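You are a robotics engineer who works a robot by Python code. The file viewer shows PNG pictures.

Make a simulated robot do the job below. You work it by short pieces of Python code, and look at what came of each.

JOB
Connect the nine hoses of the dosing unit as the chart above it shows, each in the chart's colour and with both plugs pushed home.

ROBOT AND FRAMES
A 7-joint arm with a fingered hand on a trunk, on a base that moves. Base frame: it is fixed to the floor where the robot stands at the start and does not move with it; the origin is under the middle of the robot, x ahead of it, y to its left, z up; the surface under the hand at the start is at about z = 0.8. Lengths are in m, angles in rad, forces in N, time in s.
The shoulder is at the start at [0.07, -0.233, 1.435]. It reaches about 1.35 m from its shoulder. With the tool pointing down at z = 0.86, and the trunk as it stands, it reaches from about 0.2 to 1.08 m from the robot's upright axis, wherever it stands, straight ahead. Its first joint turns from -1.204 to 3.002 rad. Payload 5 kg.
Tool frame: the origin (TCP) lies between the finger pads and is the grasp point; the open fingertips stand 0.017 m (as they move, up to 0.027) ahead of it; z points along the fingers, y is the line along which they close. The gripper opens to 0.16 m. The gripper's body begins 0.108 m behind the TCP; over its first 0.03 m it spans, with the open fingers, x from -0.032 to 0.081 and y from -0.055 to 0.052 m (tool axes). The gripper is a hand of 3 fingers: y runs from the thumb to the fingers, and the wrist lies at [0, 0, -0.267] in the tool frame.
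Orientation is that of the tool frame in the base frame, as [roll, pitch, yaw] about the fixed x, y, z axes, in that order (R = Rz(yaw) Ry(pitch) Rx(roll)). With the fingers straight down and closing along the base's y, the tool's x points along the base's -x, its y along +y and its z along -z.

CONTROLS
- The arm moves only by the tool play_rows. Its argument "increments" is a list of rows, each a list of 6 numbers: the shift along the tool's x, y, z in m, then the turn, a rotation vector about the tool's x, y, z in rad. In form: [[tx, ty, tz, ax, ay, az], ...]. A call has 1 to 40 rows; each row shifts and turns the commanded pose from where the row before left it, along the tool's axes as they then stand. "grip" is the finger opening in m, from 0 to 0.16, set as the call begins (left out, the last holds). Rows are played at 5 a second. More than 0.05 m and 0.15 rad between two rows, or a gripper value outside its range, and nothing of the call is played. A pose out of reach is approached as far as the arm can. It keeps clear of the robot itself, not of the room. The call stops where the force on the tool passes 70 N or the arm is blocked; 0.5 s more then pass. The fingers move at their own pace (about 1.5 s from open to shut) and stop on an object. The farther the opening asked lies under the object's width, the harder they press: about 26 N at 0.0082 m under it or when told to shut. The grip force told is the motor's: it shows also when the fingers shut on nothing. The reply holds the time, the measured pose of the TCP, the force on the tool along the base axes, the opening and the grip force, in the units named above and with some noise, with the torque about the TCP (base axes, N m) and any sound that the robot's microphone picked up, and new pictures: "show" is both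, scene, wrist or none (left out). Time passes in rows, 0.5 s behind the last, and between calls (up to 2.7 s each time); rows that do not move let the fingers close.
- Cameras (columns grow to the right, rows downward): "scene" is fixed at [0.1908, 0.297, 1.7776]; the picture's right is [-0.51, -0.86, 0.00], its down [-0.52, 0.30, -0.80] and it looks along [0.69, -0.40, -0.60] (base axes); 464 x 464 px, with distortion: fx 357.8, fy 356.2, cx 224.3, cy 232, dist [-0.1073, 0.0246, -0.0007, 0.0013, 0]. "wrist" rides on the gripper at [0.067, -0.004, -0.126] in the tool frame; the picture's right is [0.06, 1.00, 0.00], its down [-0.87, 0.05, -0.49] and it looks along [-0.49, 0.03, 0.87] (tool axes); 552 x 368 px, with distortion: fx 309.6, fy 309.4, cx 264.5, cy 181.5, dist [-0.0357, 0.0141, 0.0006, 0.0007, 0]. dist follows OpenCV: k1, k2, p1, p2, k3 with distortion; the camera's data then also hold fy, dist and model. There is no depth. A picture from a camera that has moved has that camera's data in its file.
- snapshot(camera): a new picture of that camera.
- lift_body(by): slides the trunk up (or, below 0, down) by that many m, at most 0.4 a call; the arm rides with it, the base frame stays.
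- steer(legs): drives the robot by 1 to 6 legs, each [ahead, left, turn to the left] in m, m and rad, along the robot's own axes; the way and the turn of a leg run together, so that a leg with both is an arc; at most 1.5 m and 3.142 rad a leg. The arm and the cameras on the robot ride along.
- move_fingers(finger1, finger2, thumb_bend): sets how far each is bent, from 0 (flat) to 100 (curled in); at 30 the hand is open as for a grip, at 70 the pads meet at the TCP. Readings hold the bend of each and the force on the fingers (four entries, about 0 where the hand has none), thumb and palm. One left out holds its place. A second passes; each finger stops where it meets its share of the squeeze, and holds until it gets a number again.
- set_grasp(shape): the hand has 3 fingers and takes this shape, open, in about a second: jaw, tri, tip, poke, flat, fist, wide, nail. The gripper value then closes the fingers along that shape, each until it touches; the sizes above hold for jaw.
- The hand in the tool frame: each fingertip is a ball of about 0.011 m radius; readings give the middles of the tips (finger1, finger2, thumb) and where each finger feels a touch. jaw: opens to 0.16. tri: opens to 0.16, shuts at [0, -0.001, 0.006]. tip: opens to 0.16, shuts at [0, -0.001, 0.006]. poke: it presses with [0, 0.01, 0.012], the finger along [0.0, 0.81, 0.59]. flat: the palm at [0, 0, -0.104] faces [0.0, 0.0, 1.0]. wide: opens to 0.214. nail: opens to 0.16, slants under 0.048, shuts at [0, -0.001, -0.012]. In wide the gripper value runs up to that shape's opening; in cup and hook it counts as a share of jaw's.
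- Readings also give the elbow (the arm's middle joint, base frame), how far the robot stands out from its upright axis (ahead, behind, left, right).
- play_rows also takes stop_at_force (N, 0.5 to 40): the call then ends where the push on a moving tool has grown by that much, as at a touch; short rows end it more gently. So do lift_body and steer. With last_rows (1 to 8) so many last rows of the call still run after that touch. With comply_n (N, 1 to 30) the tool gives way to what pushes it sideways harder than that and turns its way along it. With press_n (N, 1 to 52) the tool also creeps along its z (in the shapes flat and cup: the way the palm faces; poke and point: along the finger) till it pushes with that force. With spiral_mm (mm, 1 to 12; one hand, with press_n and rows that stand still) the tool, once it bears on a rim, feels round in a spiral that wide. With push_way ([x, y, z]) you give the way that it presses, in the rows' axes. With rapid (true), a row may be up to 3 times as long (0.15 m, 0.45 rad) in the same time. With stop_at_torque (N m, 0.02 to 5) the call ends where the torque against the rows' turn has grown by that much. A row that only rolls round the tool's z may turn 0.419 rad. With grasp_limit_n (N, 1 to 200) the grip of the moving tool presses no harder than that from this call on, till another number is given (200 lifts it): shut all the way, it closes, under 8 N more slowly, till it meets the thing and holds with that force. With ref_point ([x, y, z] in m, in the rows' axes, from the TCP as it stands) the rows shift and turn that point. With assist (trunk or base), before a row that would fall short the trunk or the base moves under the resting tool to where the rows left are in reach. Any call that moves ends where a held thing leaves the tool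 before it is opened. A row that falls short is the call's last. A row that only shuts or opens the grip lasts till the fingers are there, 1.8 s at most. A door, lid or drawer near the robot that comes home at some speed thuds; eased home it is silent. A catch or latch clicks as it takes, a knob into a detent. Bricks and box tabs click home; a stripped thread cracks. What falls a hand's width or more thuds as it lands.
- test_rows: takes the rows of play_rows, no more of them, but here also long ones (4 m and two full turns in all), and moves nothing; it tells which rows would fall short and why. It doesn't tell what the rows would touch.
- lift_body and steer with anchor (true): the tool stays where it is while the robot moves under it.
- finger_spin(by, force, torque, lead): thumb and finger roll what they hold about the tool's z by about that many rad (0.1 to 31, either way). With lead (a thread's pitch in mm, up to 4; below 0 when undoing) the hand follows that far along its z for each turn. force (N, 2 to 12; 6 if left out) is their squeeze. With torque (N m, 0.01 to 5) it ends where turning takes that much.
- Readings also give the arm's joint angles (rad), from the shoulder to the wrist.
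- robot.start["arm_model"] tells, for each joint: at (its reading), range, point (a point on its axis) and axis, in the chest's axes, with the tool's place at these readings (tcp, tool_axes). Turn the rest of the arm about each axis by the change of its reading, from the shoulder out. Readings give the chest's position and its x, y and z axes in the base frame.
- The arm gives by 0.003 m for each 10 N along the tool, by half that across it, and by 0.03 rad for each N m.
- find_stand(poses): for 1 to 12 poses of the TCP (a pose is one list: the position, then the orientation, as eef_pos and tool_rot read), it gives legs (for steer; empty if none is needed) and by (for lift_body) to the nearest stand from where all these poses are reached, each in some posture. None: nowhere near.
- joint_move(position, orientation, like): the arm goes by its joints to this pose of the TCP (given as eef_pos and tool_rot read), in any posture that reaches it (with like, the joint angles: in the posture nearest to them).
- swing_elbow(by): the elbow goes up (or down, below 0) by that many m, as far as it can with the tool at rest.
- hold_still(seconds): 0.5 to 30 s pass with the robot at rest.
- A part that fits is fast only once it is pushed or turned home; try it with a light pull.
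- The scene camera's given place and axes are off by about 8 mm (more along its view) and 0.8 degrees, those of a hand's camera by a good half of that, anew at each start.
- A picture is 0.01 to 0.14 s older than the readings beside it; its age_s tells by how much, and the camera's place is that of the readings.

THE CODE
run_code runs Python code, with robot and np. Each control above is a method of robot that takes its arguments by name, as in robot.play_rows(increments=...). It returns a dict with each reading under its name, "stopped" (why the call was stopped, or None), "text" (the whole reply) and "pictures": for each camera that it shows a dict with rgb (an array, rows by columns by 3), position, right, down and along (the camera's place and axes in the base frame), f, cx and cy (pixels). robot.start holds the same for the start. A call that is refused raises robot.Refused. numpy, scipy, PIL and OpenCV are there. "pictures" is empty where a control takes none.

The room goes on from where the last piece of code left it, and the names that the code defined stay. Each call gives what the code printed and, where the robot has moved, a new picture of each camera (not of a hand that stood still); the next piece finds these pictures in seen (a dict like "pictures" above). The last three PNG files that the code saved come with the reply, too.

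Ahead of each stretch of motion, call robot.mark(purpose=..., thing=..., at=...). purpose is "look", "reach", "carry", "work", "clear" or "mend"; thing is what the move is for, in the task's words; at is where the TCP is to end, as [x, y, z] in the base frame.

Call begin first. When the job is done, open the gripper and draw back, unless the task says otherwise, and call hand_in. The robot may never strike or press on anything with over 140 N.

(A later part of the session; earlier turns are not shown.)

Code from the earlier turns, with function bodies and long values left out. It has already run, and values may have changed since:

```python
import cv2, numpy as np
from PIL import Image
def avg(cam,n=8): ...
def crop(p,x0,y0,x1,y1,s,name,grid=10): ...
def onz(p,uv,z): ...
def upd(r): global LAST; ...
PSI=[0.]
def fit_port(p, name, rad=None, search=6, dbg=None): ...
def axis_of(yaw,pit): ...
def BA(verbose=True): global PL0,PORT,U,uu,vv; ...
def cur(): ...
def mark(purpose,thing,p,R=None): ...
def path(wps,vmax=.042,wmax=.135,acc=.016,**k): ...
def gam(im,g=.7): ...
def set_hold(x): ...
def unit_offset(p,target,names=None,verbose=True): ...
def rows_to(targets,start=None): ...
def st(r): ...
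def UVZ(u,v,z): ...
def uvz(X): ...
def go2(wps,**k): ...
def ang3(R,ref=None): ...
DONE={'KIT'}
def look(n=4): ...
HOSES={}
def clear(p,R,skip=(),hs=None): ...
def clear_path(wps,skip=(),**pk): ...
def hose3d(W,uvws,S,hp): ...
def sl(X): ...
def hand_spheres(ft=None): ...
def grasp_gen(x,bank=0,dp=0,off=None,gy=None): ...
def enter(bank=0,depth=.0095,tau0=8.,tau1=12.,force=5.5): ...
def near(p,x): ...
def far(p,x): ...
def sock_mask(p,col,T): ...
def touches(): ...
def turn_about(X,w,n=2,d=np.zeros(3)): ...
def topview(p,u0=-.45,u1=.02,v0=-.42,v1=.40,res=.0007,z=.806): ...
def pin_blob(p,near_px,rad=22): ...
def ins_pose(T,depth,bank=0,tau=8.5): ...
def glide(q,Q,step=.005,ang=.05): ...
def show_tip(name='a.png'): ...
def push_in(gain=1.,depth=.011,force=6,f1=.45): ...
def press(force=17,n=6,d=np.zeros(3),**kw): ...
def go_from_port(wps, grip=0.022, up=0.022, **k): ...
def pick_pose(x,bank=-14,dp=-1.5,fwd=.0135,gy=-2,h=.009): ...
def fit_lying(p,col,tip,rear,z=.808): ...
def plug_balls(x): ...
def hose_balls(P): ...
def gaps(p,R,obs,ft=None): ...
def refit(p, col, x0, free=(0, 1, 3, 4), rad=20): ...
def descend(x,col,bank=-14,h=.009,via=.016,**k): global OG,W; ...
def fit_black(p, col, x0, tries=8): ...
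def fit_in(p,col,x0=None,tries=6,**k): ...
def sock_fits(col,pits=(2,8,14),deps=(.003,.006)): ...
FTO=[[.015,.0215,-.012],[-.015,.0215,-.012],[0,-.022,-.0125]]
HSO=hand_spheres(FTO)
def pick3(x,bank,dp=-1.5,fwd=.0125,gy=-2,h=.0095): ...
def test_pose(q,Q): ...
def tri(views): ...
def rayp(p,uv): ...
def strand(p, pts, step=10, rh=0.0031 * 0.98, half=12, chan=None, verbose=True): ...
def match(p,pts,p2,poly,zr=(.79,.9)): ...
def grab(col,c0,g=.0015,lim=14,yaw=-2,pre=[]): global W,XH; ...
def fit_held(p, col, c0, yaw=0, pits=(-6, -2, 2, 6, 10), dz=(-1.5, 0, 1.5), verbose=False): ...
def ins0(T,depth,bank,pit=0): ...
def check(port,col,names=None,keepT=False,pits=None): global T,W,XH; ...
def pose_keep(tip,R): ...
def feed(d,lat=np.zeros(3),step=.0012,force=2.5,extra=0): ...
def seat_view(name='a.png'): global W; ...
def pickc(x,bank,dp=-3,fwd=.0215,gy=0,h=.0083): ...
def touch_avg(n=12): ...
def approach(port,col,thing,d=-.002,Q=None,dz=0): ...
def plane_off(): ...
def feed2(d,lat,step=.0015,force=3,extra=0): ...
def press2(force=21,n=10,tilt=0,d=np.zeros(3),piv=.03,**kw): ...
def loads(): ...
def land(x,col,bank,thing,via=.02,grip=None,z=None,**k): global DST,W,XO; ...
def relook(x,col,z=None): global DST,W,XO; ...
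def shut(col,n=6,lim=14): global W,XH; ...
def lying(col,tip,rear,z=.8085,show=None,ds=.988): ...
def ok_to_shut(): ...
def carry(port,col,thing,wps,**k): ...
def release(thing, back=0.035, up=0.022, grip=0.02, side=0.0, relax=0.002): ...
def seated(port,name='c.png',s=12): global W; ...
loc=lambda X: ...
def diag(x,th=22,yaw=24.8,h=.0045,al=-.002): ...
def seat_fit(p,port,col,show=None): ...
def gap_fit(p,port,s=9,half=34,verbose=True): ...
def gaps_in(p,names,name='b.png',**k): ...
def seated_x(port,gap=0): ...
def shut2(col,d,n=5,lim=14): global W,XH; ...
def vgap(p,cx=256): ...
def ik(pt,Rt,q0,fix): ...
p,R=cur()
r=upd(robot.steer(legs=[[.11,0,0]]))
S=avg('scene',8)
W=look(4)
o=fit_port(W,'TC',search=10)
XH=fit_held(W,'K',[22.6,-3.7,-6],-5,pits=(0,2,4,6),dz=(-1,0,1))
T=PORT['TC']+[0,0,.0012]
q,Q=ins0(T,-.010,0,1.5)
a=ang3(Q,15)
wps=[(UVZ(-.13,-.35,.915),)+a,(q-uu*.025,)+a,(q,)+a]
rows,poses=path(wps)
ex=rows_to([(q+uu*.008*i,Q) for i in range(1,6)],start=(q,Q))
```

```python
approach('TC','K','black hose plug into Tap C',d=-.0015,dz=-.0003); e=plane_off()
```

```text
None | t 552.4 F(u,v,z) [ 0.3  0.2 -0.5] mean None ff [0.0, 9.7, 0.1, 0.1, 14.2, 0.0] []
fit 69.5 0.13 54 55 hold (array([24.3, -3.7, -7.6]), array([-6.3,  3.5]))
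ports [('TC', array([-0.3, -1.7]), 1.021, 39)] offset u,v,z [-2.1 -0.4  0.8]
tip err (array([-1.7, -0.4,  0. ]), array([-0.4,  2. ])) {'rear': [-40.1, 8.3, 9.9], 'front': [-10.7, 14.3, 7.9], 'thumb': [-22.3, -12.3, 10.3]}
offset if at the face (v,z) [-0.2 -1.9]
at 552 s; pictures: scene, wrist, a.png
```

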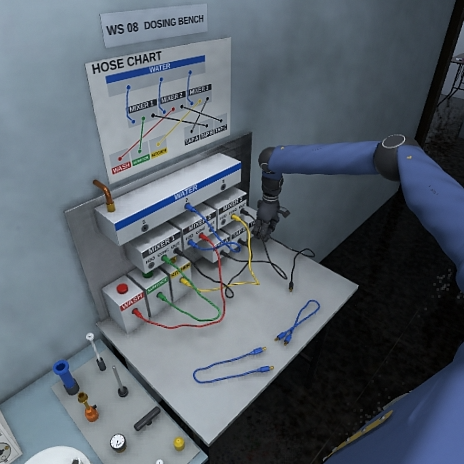

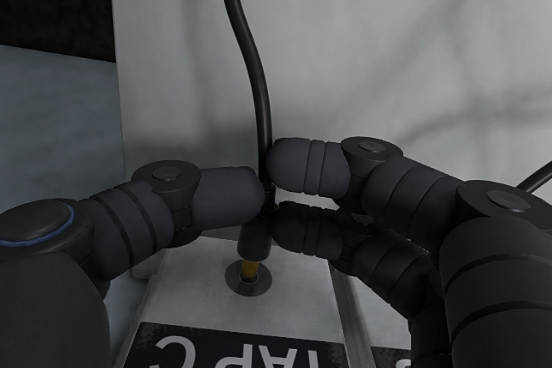

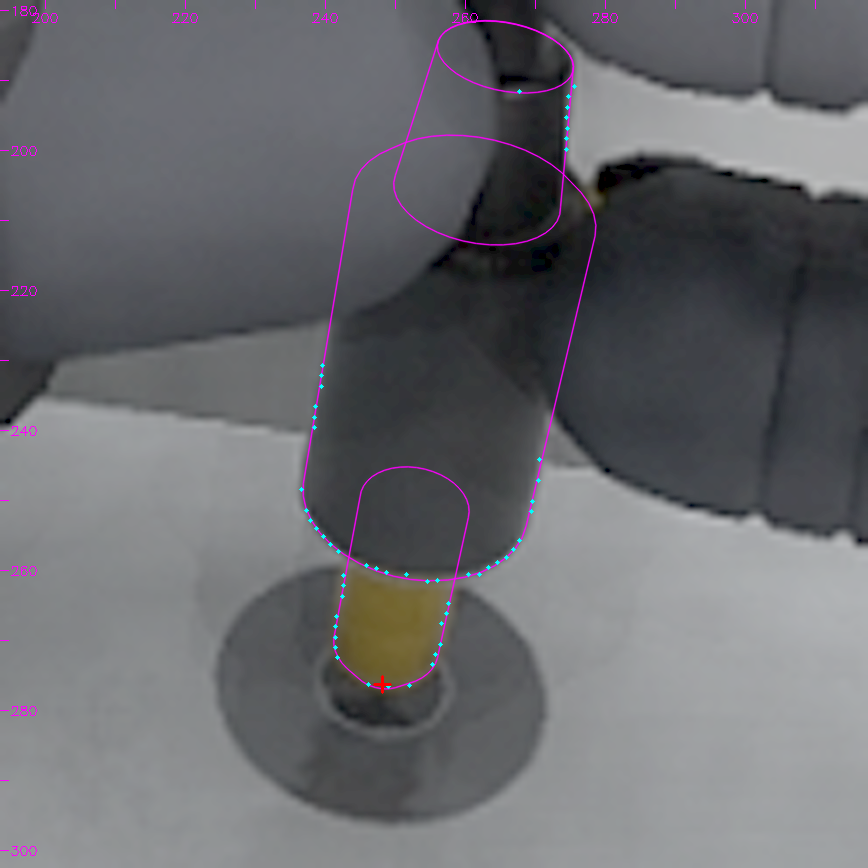

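```python
r=feed(.014,np.array([0,0,-.0003]),step=.0015,force=3); seat_view(); print(clear(*cur()))
```

```text
stopped in row 9: the force on the tool changed by as much as was asked; the commanded pose now lies on the row's line, as far along as the tool got | t 554.7 F(u,v,z) [-0.4  0.  -1.3] mean None ff [0.0, 9.1, 0.1, 0.0, 15.7, 0.1] []
moved [8.  0.1 0.1] tip [ 6.3 -0.2  0.1]
{'table': (84, 'f2'), 'unit': (25, 'f2-TC'), 'plugs': (30, 'palm-M3O'), 'blue': (283, 'f2'), 'K2': (46, 'f2'), 'grn': (366, 'f1'), 'K1': (31, 'palm'), 'red': (236, 'f2'), 'yel': (81, 'palm')}
at 555 s; pictures: scene, wrist, a.png
```

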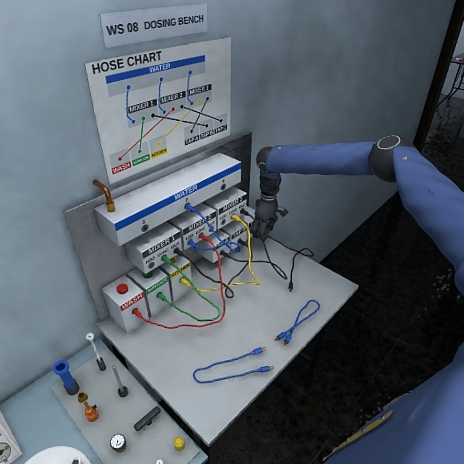

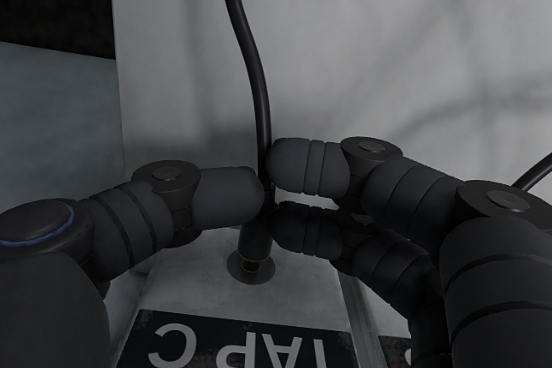

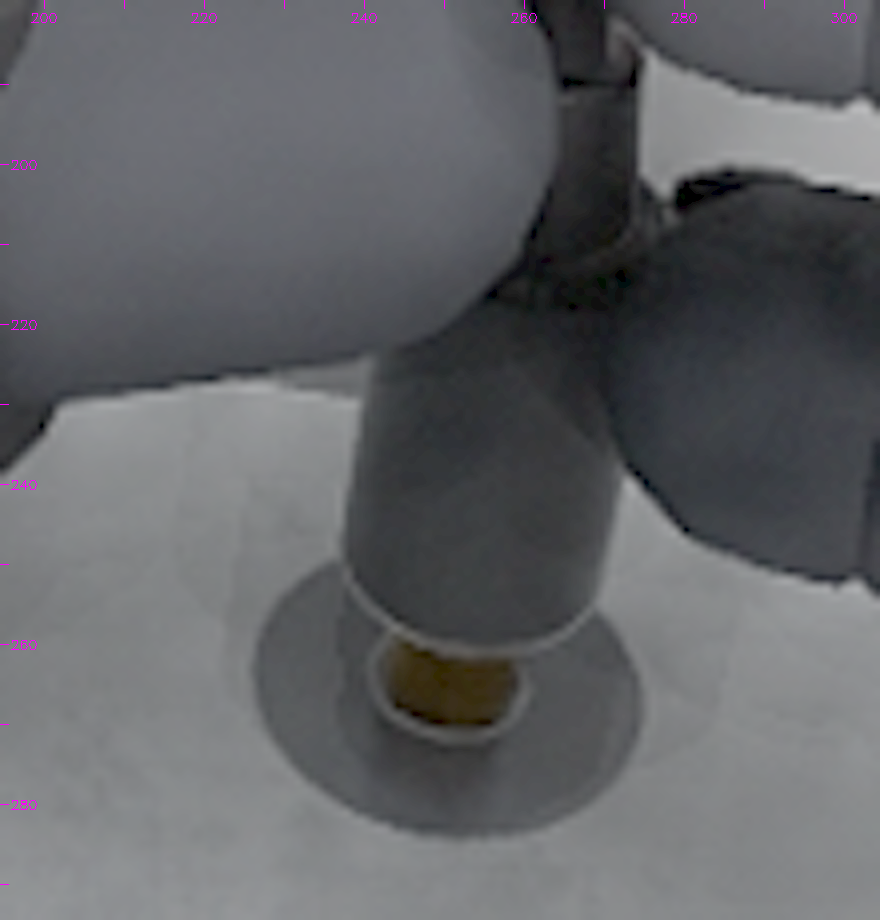

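```python
ok=press2(22,11,tilt=0.5,d=[0,0,.001],grasp_limit_n=20); print(ok); loads(); seat_view()
```

```text
None | t 557.3 F(u,v,z) [-22.7  -0.7   2.1] mean [-15.9, -4.24, 0.26] ff [0.0, 14.5, 0.0, 0.0, 24.2, 0.0] [('heard', 'snap')]
  moved [12.5 -1.4 -1.3] [None, [-22.1, 7.6, -0.7], [-28.6, -5.1, -1.7]] (12, 'f2-TC')
True
F [-16.5   0.2   0.3] M about the mouth [ 0.032  0.003 -0.03 ] hand [21.7  1.8 -0.3] tip (array([18.9, -1.4, -0.8]), array([-0.2,  2.4]))
at 557 s; pictures: scene, wrist, a.png
```

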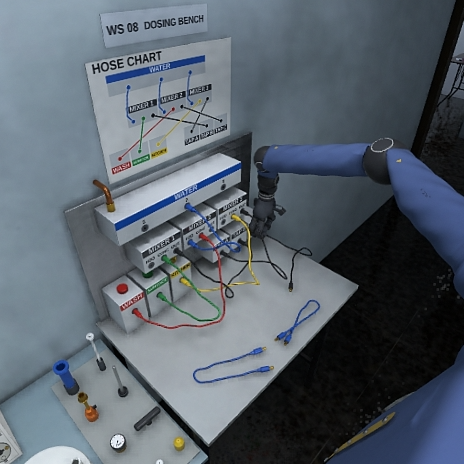

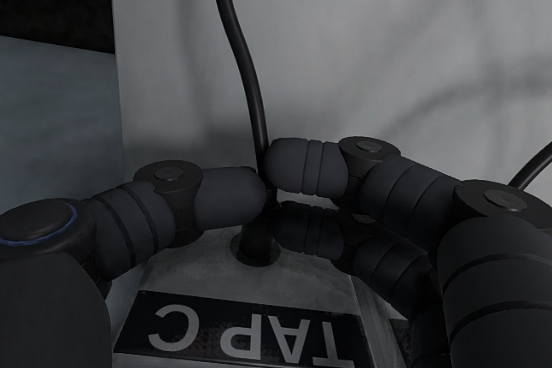

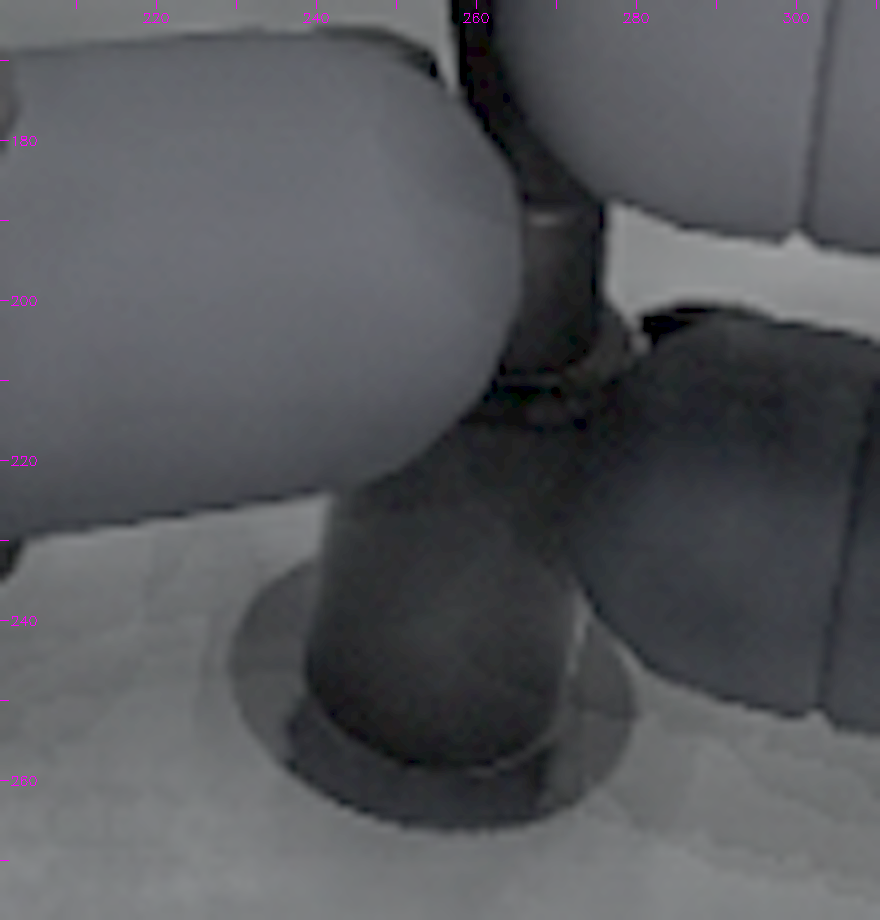

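```python
DONE.add('TC'); release('black hose plug in Tap C',side=-.004); W=look(8); gaps_in(W,['TC','TB'],'a.png',half=40,s=7)
S=avg('scene',10); Image.fromarray(gam(crop(S,235,205,345,325,9,None),.6)).save('b.png'); Image.fromarray(gam(topview(S,v1=.15),.7)).save('c.png')
```

```text
None | t 559.4 F(u,v,z) [-1.1  0.1  0.2] mean None ff [0.0, 0.0, 0.0, 0.0, 0.0, 0.1] []
TC gap mm -0.07 view angle 45 dist 0.19 edges 47 80 res 0.18 [ 0.3  1.5 -0.1  0.2  0.4 -1.1]
TB failed IndexError('index -1 is out of bounds for axis 0 with size 0')
at 559 s; pictures: scene, wrist, a.png, b.png, c.png
```

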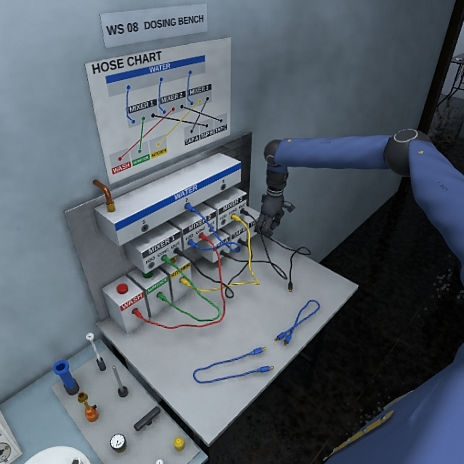

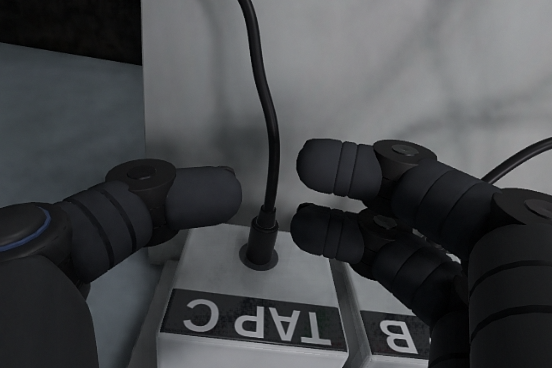

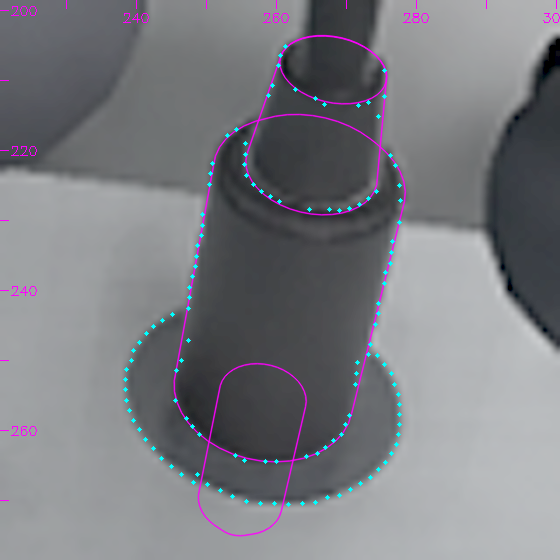

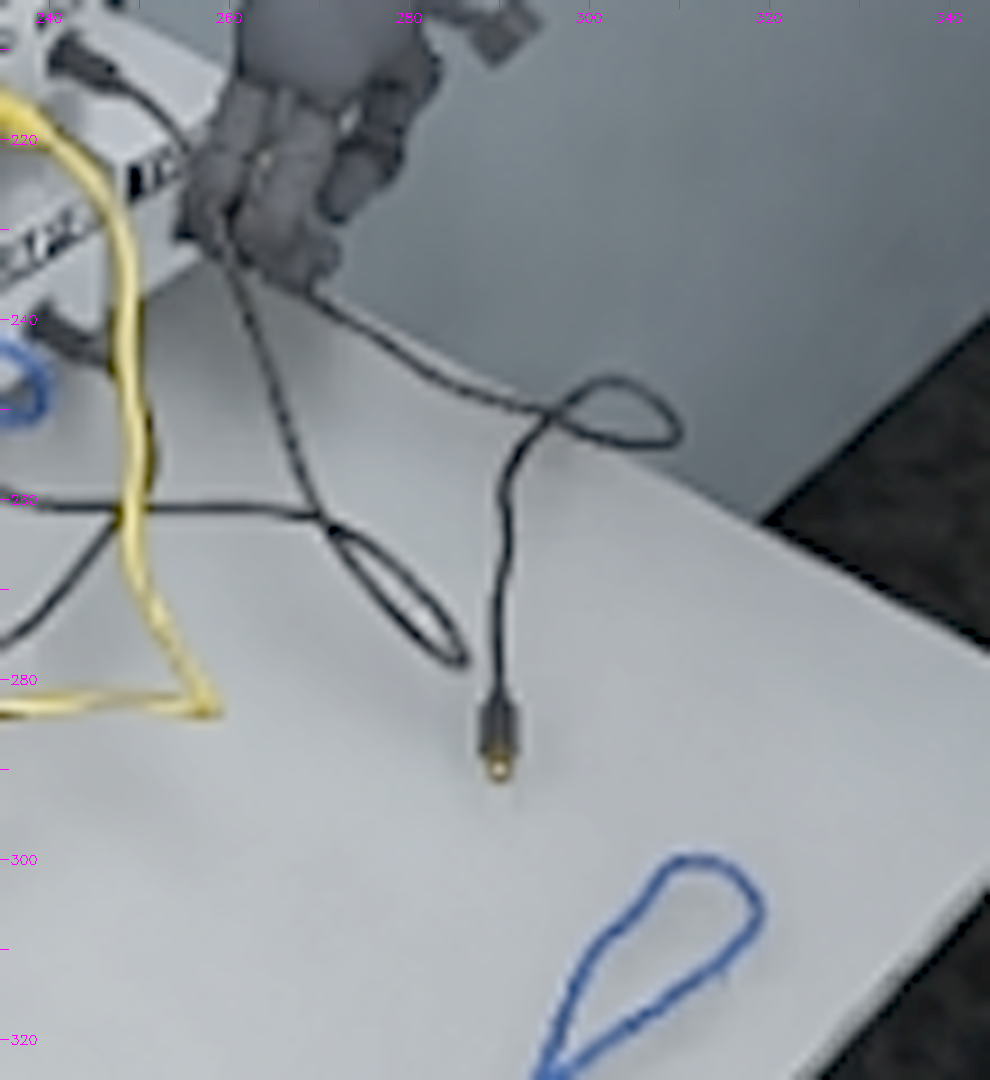

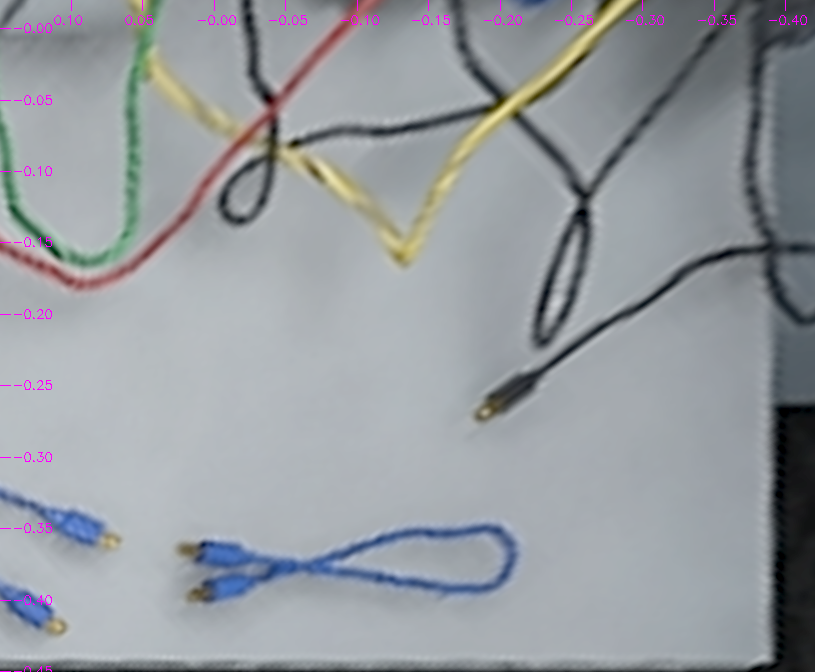

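```python
HS=HSO; HOSES['K3']=[(-.037,-.3,.888),(-.1,-.305,.875),(-.17,-.33,.86),(-.23,-.35,.86)]
G=UVZ(-.243,-.228,.816)
wps=[(UVZ(-.15,-.31,.955),45,2,0),(UVZ(-.255,-.275,.93),120,1,-3),(G+[0,0,.065]+UVZ(-.012,-.012,0)-UVZ(0,0,0),140,0,-6)]
print(clear_path(wps)); rows,poses=path(wps); print(len(rows),robot.test_rows(increments=rows)['text'][:160])
```

```text
(19, {'table': (68, 'f1', 18), 'unit': (54, 'f2-TC', 0), 'plugs': (30, 'f2-TC', 0), 'blue': (258, 'palm', 18), 'K2': (65, 'f2', 0), 'grn': (309, 'th', 18), 'K1': (18, 'th', 18), 'red': (233, 'f2', 0), 'yel': (76, 'f2', 0), 'K3': (32, 'f2', 0)})
19 every row is in reach
fingertips at the last pose, as now bent (base frame): [[0.884, -0.443, 0.879], [0.86, -0.424, 0.879], [0.899, -0.401, 0.884]]
at 559 s; pictures: scene, wrist
```

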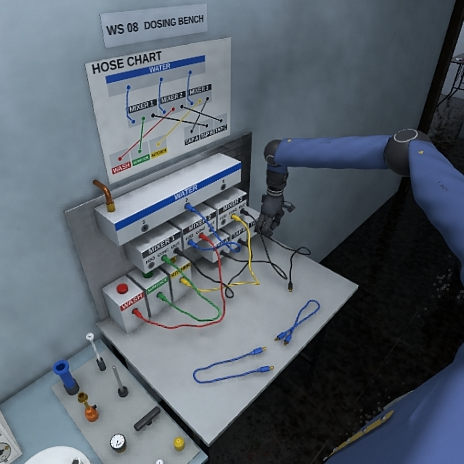

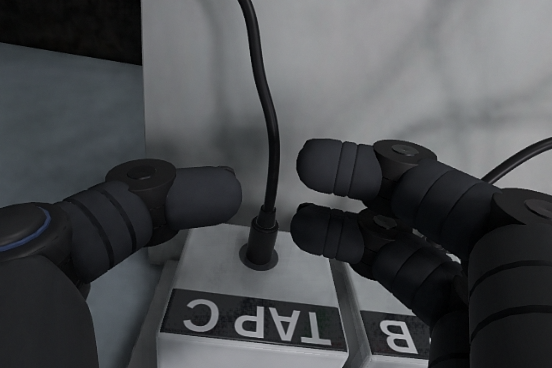

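```python
wps[0]=(UVZ(-.15,-.31,.97),45,2,0); wps[1]=(UVZ(-.255,-.275,.945),120,1,-3)
mark('reach','black hose plug for Mixer 2 out',G); r=go2(wps,settle=1); W=look(4); Image.fromarray(gam(crop(W,0,0,552,368,2,None,grid=20),.7)).save('a.png')
```

```text
20 rows; err mm [ 1.9  5.6 -0.1] ang [139.9   0.3  -6. ] | None t 564.4 F [0.5, -0.4, -0.4] ff [0.1, 0.1, 0.0, 0.0, 0.1, 0.0]
at 564 s; pictures: scene, wrist, a.png
```

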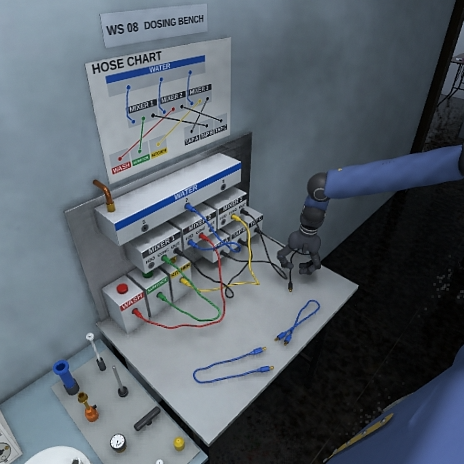

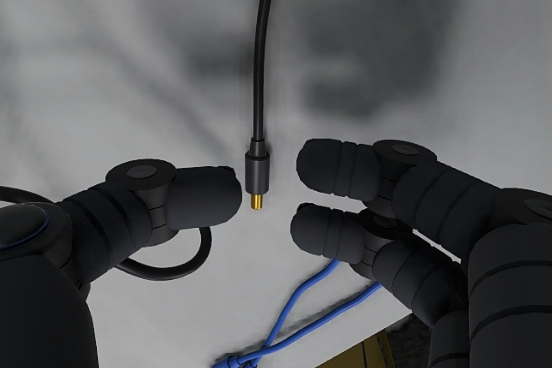

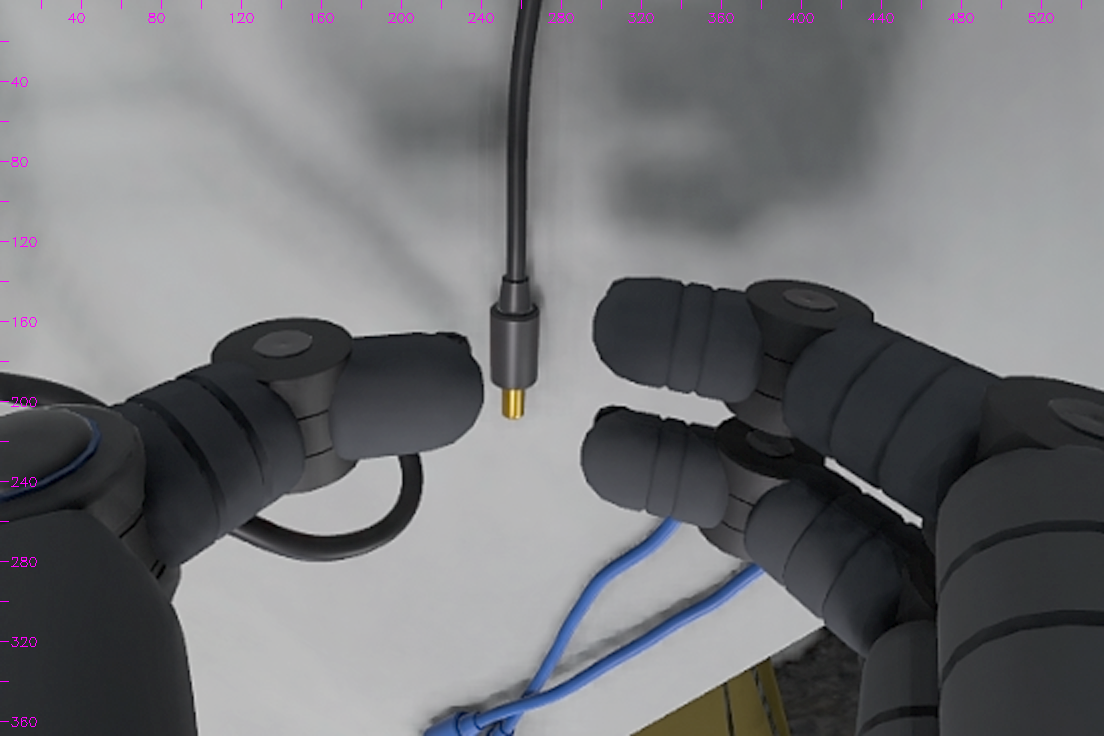

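```python
XK=lying('K',(256,206),(257,139),show='b.png')
k1S=[(236,260),(250,261),(270,262),(278,265),(284,272),(286,278),(280,275),(273,266),(266,250),(260,232)]
lp=hose3d(W,[(206,235),(200,260),(165,274),(125,262),(50,202),(5,191)],S,k1S)
_=strand(W,[(205,230),(205,245),(195,265),(165,274),(140,269),(122,262)],step=12,half=13); _=strand(W,[(50,203),(25,194),(2,191)],step=12,half=13)
_=strand(W,[(265,3),(259,40),(258,90),(257,132)],step=20,half=12)
```

```text
K [-0.257  -0.2042  0.808 ] rel 125.8 pitch -0.9 scale 1.0 fit 0.15 61 64
(206, 235) [-0.2481 -0.1823  0.8603] 0.1
(200, 260) [-0.2523 -0.1748  0.8702] 0.1
(165, 274) [-0.2414 -0.1629  0.8791] 0.1
(125, 262) [-0.2218 -0.1632  0.885 ] 0.1
(50, 202) [-0.1842 -0.1822  0.8934] 0.2
(5, 191) [-0.1674 -0.1741  0.8934] 0.0
[205. 234.] 11.0 [-0.249 -0.176  0.853] 104 78
[205. 246.] 10.8 [-0.2531 -0.1705  0.8551] 90 100
[200. 257.] 11.2 [-0.2531 -0.1698  0.8636] 84 79
[192. 265.] 11.6 [-0.2512 -0.168   0.8695] 77 84
[181. 270.] 12.1 [-0.2472 -0.1674  0.8757] 76 85
[170. 273.] 12.8 [-0.242  -0.1701  0.8831] 95 92
[158. 274.] 13.5 [-0.2372 -0.1686  0.8857] 75 88
[146. 272.] 14.0 [-0.2318 -0.1704  0.8895] 85 89
[134. 268.] 14.3 [-0.2265 -0.1692  0.8899] 77 102
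[ 47. 200.] 3.4 [-0.052   0.2237  0.5603] 24 72
[ 35. 198.] 7.9 [-0.1382 -0.0666  0.8021] 26 78
[ 23. 196.] 12.7 [-0.1645 -0.1514  0.8734] 26 94
[ 11. 195.] 14.8 [-0.1683 -0.1697  0.8901] 82 81
[264.   7.] 11.0 [-0.2016 -0.2804  0.7905] 41 47
[261.  27.] 10.8 [-0.2065 -0.2717  0.7922] 42 55
[259.  47.] 10.9 [-0.2122 -0.2639  0.7997] 44 29
[258.  67.] 10.0 [-0.2185 -0.2529  0.7888] 54 25
[258.  86.] 10.0 [-0.2251 -0.2445  0.7946] 41 42
[258. 106.] 10.0 [-0.2321 -0.2364  0.8004] 54 50
[258. 127.] 10.0 [-0.2391 -0.2284  0.8062] 59 61
at 564 s; pictures: b.png
```

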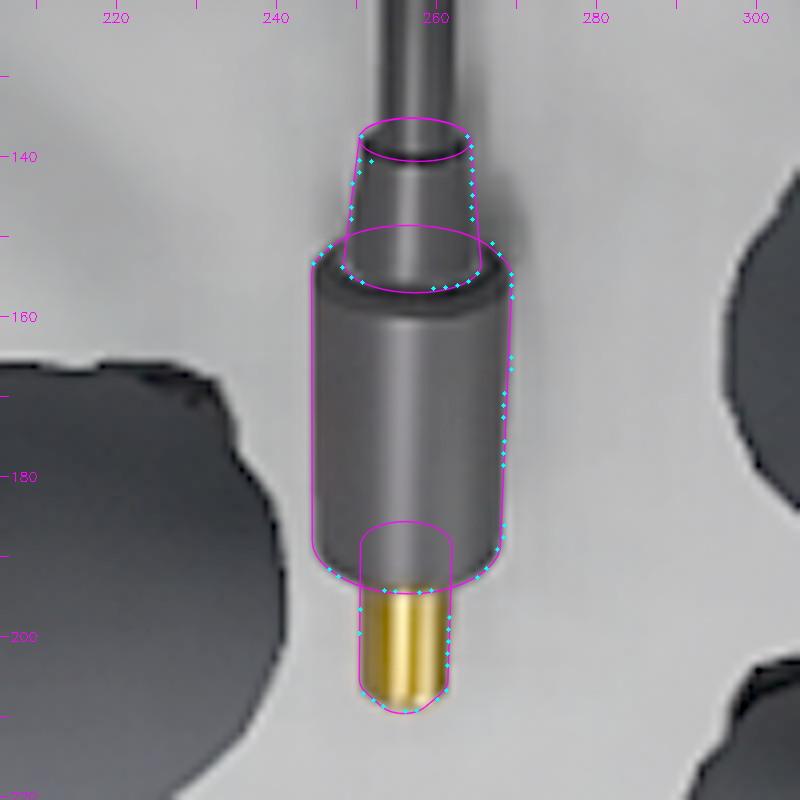

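```python
HOSES['K1']=[(-.037,-.1,.888),(-.069,-.11,.883),(-.105,-.129,.886),(-.123,-.143,.888),(-.167,-.174,.892),(-.184,-.182,.893),(-.222,-.165,.886),(-.245,-.166,.877),(-.252,-.175,.865),(-.247,-.183,.853),(-.22,-.19,.853),(-.19,-.19,.875),(-.17,-.185,.91),(-.131,-.185,.966),(-.108,-.19,.995),(-.08,-.205,1.008),(-.037,-.21,1.027)]
G,Rg=pickc(XK,-7,dp=-1.5,h=.0072,fwd=.0218); a=ang3(Rg,PSI[0]); ax=axis_of(XK[3],0)
wps=[(G-ax*.038+[0,0,.03],)+a,(G-ax*.034+[0,0,.003],)+a,(G,)+a]
rows,poses=path(wps,vmax=.02,acc=.008,blend=.012)
for p_,R_ in poses: print(uvz(p_),clear(p_,R_)['K1'],gaps(p_,R_,{'plug':plug_balls(XK)},FTO))
mark('reach','black hose plug for Mixer 2 out',G,Rg); r=go2(wps,vmax=.02,acc=.008,blend=.012,settle=1); DS=.985; relook(XK,'K'); print(ok_to_shut())
```

```text
[-0.2485 -0.2372  0.877 ] (17, 'th') {'plug': (np.float64(55.8), 'f2'), 'table': (np.float64(63.6), 'f1')}
[-0.2407 -0.2422  0.8673] (13, 'th') {'plug': (np.float64(47.4), 'f2'), 'table': (np.float64(53.8), 'f1')}
[-0.2294 -0.2494  0.8532] (10, 'th') {'plug': (np.float64(36.8), 'f2'), 'table': (np.float64(39.5), 'f1')}
[-0.2241 -0.2522  0.8352] (10, 'th') {'plug': (np.float64(24.1), 'f2'), 'table': (np.float64(21.4), 'f1')}
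[-0.2292 -0.2452  0.8188] (2, 'th') {'plug': (np.float64(12.2), 'f2'), 'table': (np.float64(5.0), 'f1')}
[-0.2379 -0.233   0.8166] (-11, 'th') {'plug': (np.float64(7.4), 'f2'), 'table': (np.float64(2.8), 'f1')}
[-0.2434 -0.2255  0.8158] (-18, 'th') {'plug': (np.float64(4.7), 'f2'), 'table': (np.float64(2.0), 'f1')}
[-0.2455 -0.2226  0.8154] (-20, 'th') {'plug': (np.float64(4.5), 'f2'), 'table': (np.float64(1.7), 'f1')}
9 rows; err mm [ 1.3 -0.5  1.6] ang [141.7   0.3  -7.1] | None t 566.6 F [0.2, 0.4, 0.3] ff [0.0, 0.1, 0.0, 0.0, 0.0, 0.1] 
fit 114.5 0.2 98 109 hold (array([21.7, -0.1, -7.2]), array([0.1, 2.4]))
on the table: scale 0.994 [-0.2564 -0.2048  0.8079] pitch -0.3 (array([22.6, -0.1, -8.2]), array([0.1, 2.4])) {'rear': [-37.1, 20.7, 5.7], 'front': [-7.0, 22.0, 6.5], 'thumb': [-22.4, -20.9, 12.5]}
h at thumb 9.1
False
at 567 s; pictures: scene, wrist, a.png
```

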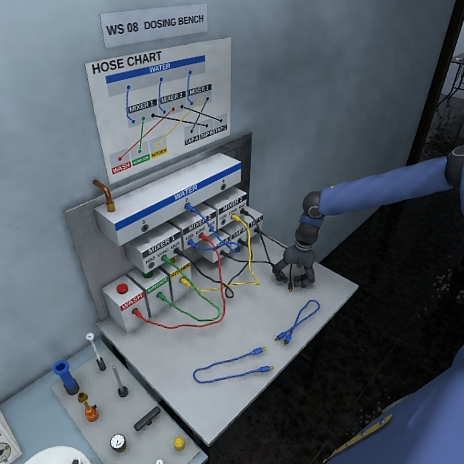

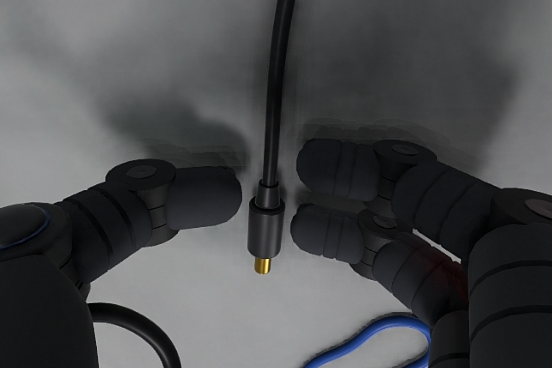

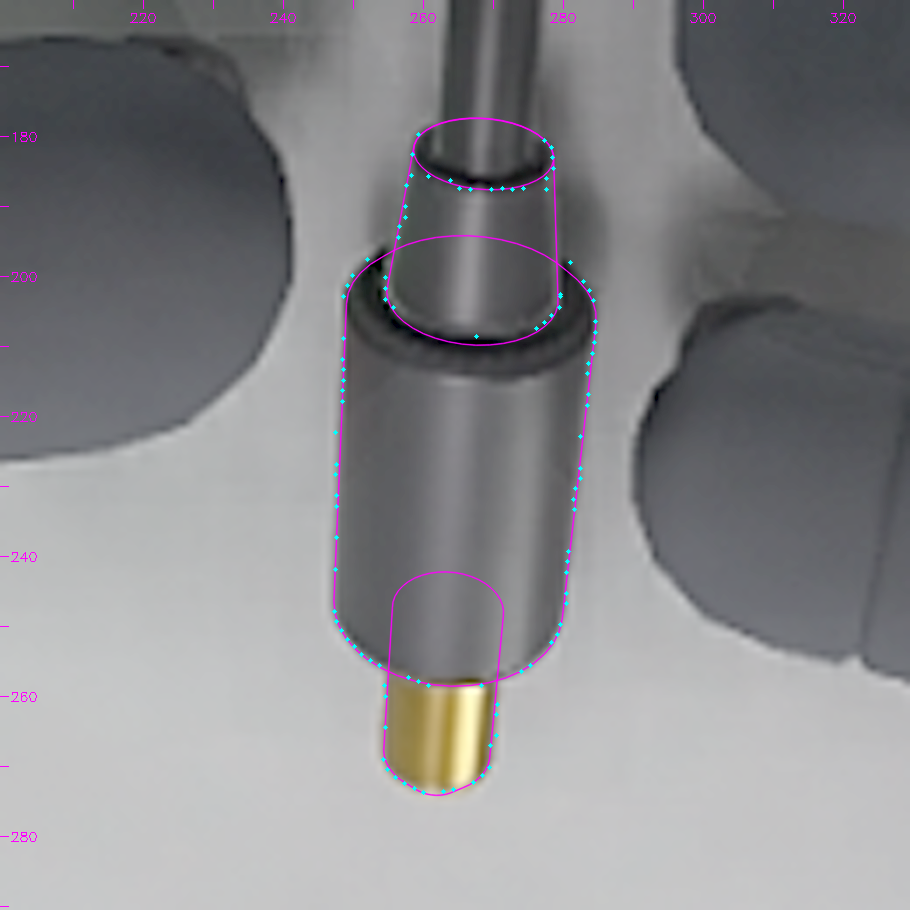

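```python
G,Rg=grasp_gen(XO,-6,-1.2,[.0220,-.001,-.0066],0)
r=upd(robot.play_rows(increments=rows_to(glide(G,Rg,step=.003)))); st(r); DS=.988; relook(XO,'K')
if ok_to_shut(): DS=DST-.008; shut('K',n=5)
```

```text
None | t 567.1 F(u,v,z) [ 0.7 -0.2 -0.3] mean None ff [0.0, 0.1, 0.0, 0.0, 0.0, 0.1] []
fit 121.0 0.18 104 118 hold (array([21.3, -2.3, -4.8]), array([-0.2,  1.4]))
on the table: scale 0.993 [-0.2571 -0.2057  0.8078] pitch -0.0 (array([21.8, -2.3, -5.4]), array([-0.2,  1.4])) {'rear': [-36.7, 22.2, 2.4], 'front': [-6.6, 23.6, 3.9], 'thumb': [-21.8, -19.4, 8.6]}
h at thumb 5.9
None | t 568.9 F(u,v,z) [0.3 0.3 1. ] mean [0.22, -0.06, 0.17] ff [0.0, 1.5, 0.1, 0.0, 1.9, 0.0] []
[[0.0145, 0.0066, -0.0112], [-0.0147, 0.0136, -0.0116], [0.0001, -0.0152, -0.0126]] 0.0032 4.7 [None, [-0.0165, 0.0052, -0.0074], [-0.001, -0.0071, -0.0084]]
fit 78.0 0.19 57 63 hold (array([20.9, -2.3, -4.8]), array([4.4, 0.6]))
at 569 s; pictures: scene, wrist, a.png
```

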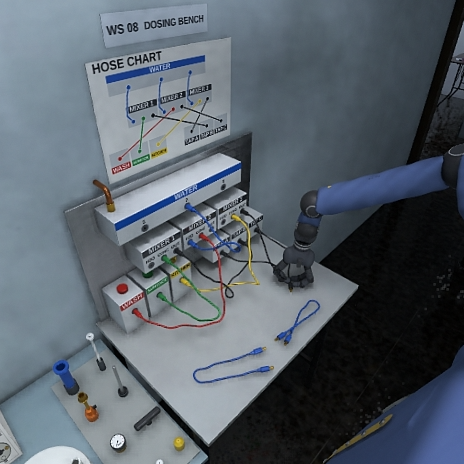

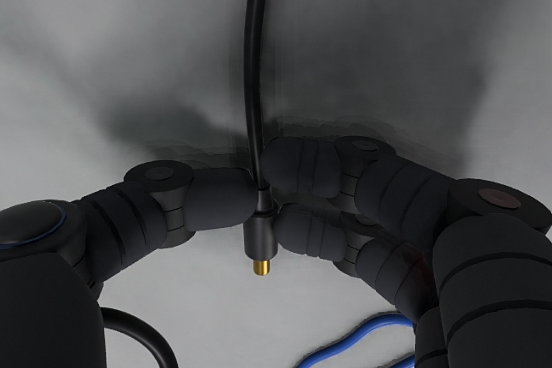

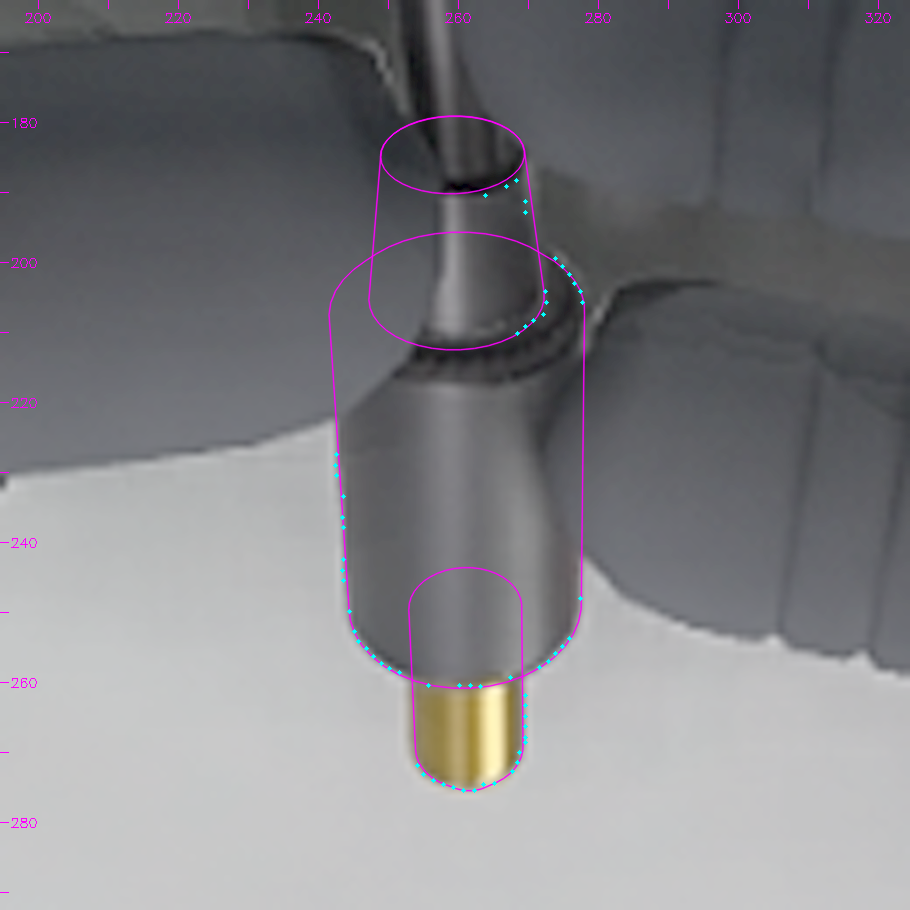

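```python
HS=hand_spheres(); T=PORT['M2O']+[0,0,.001]-vv*.0004; HOSES.pop('K3')
for b in(4,8,12,16):
    q,Q=ins0(T,.0157,b,1.5); print(b,np.round(ang3(Q,15),1),clear(q,Q))
q,Q=ins0(T,-.009,12,1.0); a=ang3(Q,15); p,R=cur()
wps=[(p+[0,0,.04]-uu*.02-vv*.025,136,1,-6),(UVZ(-.29,-.25,.98),85,2,0),(UVZ(-.24,-.14,1.06),25,3,8),(UVZ(-.13,-.065,1.045),)+a,(q-uu*.025-vv*.003,)+a,(q,)+a]
print(clear_path(wps)); rows,poses=path(wps,vmax=.038); print(len(rows),robot.test_rows(increments=rows)['text'][:100],[clear(*x)['K1'][0] for x in poses])
```

```text
4 [11.3  3.6  4.1] {'table': (219, 'th'), 'unit': (2, 'f2-M2'), 'plugs': (0, 'f2-M2C'), 'blue': (46, 'f1'), 'K2': (98, 'f1'), 'grn': (144, 'f1'), 'K1': (88, 'th'), 'red': (8, 'f1'), 'yel': (46, 'th')}
8 [11.3  3.3  8.1] {'table': (218, 'th'), 'unit': (2, 'f2-M2'), 'plugs': (3, 'f2-M2C'), 'blue': (49, 'f1'), 'K2': (103, 'f1'), 'grn': (149, 'f1'), 'K1': (84, 'th'), 'red': (10, 'f1'), 'yel': (41, 'th')}
12 [11.2  3.  12.1] {'table': (217, 'th'), 'unit': (2, 'f2-M2'), 'plugs': (6, 'f2-M2C'), 'blue': (53, 'f1'), 'K2': (109, 'f1'), 'grn': (154, 'f1'), 'K1': (79, 'th'), 'red': (12, 'f1'), 'yel': (36, 'th')}
16 [11.1  2.7 16.1] {'table': (216, 'th'), 'unit': (2, 'f2-M2'), 'plugs': (9, 'f2-M2C'), 'blue': (56, 'f1'), 'K2': (113, 'f1'), 'grn': (159, 'f1'), 'K1': (75, 'th'), 'red': (14, 'f1'), 'yel': (31, 'th')}
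(23, {'table': (9, 'f1', 0), 'unit': (26, 'f2-M2', 22), 'plugs': (9, 'f2-M2C', 22), 'blue': (46, 'f1', 20), 'K2': (92, 'th', 0), 'grn': (155, 'f2', 22), 'K1': (-9, 'th', 0), 'red': (11, 'f2', 22), 'yel': (42, 'th', 22)})
23 every row is in reach
fingertips at the last pose, as now bent (base frame): [[1.005, -0.181, 1.033] [-9, 15, 35, 52, 68, 82, 92, 100, 107, 112, 114, 114, 114, 114, 114, 110, 101, 88, 80, 78, 79, 81, 81]
at 569 s; pictures: scene, wrist
```

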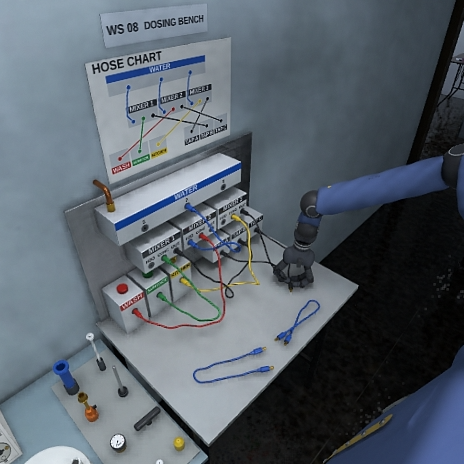

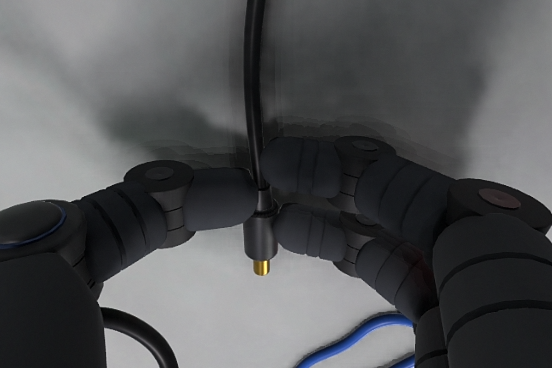

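```python
q,Q=ins0(T,-.009,13,1.0); a=ang3(Q,15); wps=wps[:3]+[(UVZ(-.13,-.065,1.045),)+a,(q-uu*.025-vv*.003,)+a,(q,)+a]
carry('M2O','K','black hose plug into Mixer 2 out',wps)
S=avg('scene',8); Image.fromarray(gam(crop(S,200,190,330,320,7.5,None),.6)).save('b.png')
```

```text
(23, {'table': (9, 'f1', 0), 'unit': (26, 'f2-M2', 22), 'plugs': (10, 'f2-M2C', 22), 'blue': (47, 'f1', 20), 'K2': (92, 'th', 0), 'grn': (157, 'f2', 22), 'K1': (-9, 'th', 0), 'red': (12, 'f2', 22), 'yel': (41, 'th', 22)})
24 rows; err mm [ 2.2 -0.4  0.8] ang [11.5  2.5 13.3] | None t 574.1 F [-0.6, -0.5, -1.0] ff [0.1, 7.3, 0.0, 0.0, 11.1, 0.0] 
[[0.0155, 0.0052, -0.0122], [-0.0149, 0.0129, -0.0123], [-0.0003, -0.0138, -0.0131]] [None, [-0.0151, 0.0047, -0.0081], [-0.0044, -0.0063, -0.0046]]
fit 60.5 0.1 48 51 hold (array([20.8, -2.4, -4.3]), array([1.6, 6.9]))
ports [('M2O', array([-0.9, -1.2]), 1.007, 39), ('M3H', array([-0.7, -1. ]), 1.008, 38)] offset u,v,z [-0.5 -0.3 -0.4]
tip err (array([-6.9, -3.2,  5.5]), array([-4.2,  6.5])) {'rear': [-35.4, 6.7, 9.3], 'front': [-4.9, 13.8, 8.9], 'thumb': [-20.1, -12.2, 4.7]}
forearm [-0.1006 -0.0923  1.3777] [1.775, 0.567, -1.911, 1.393, -1.194, 0.363, 0.675]
at 574 s; pictures: scene, wrist, a.png, b.png
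```

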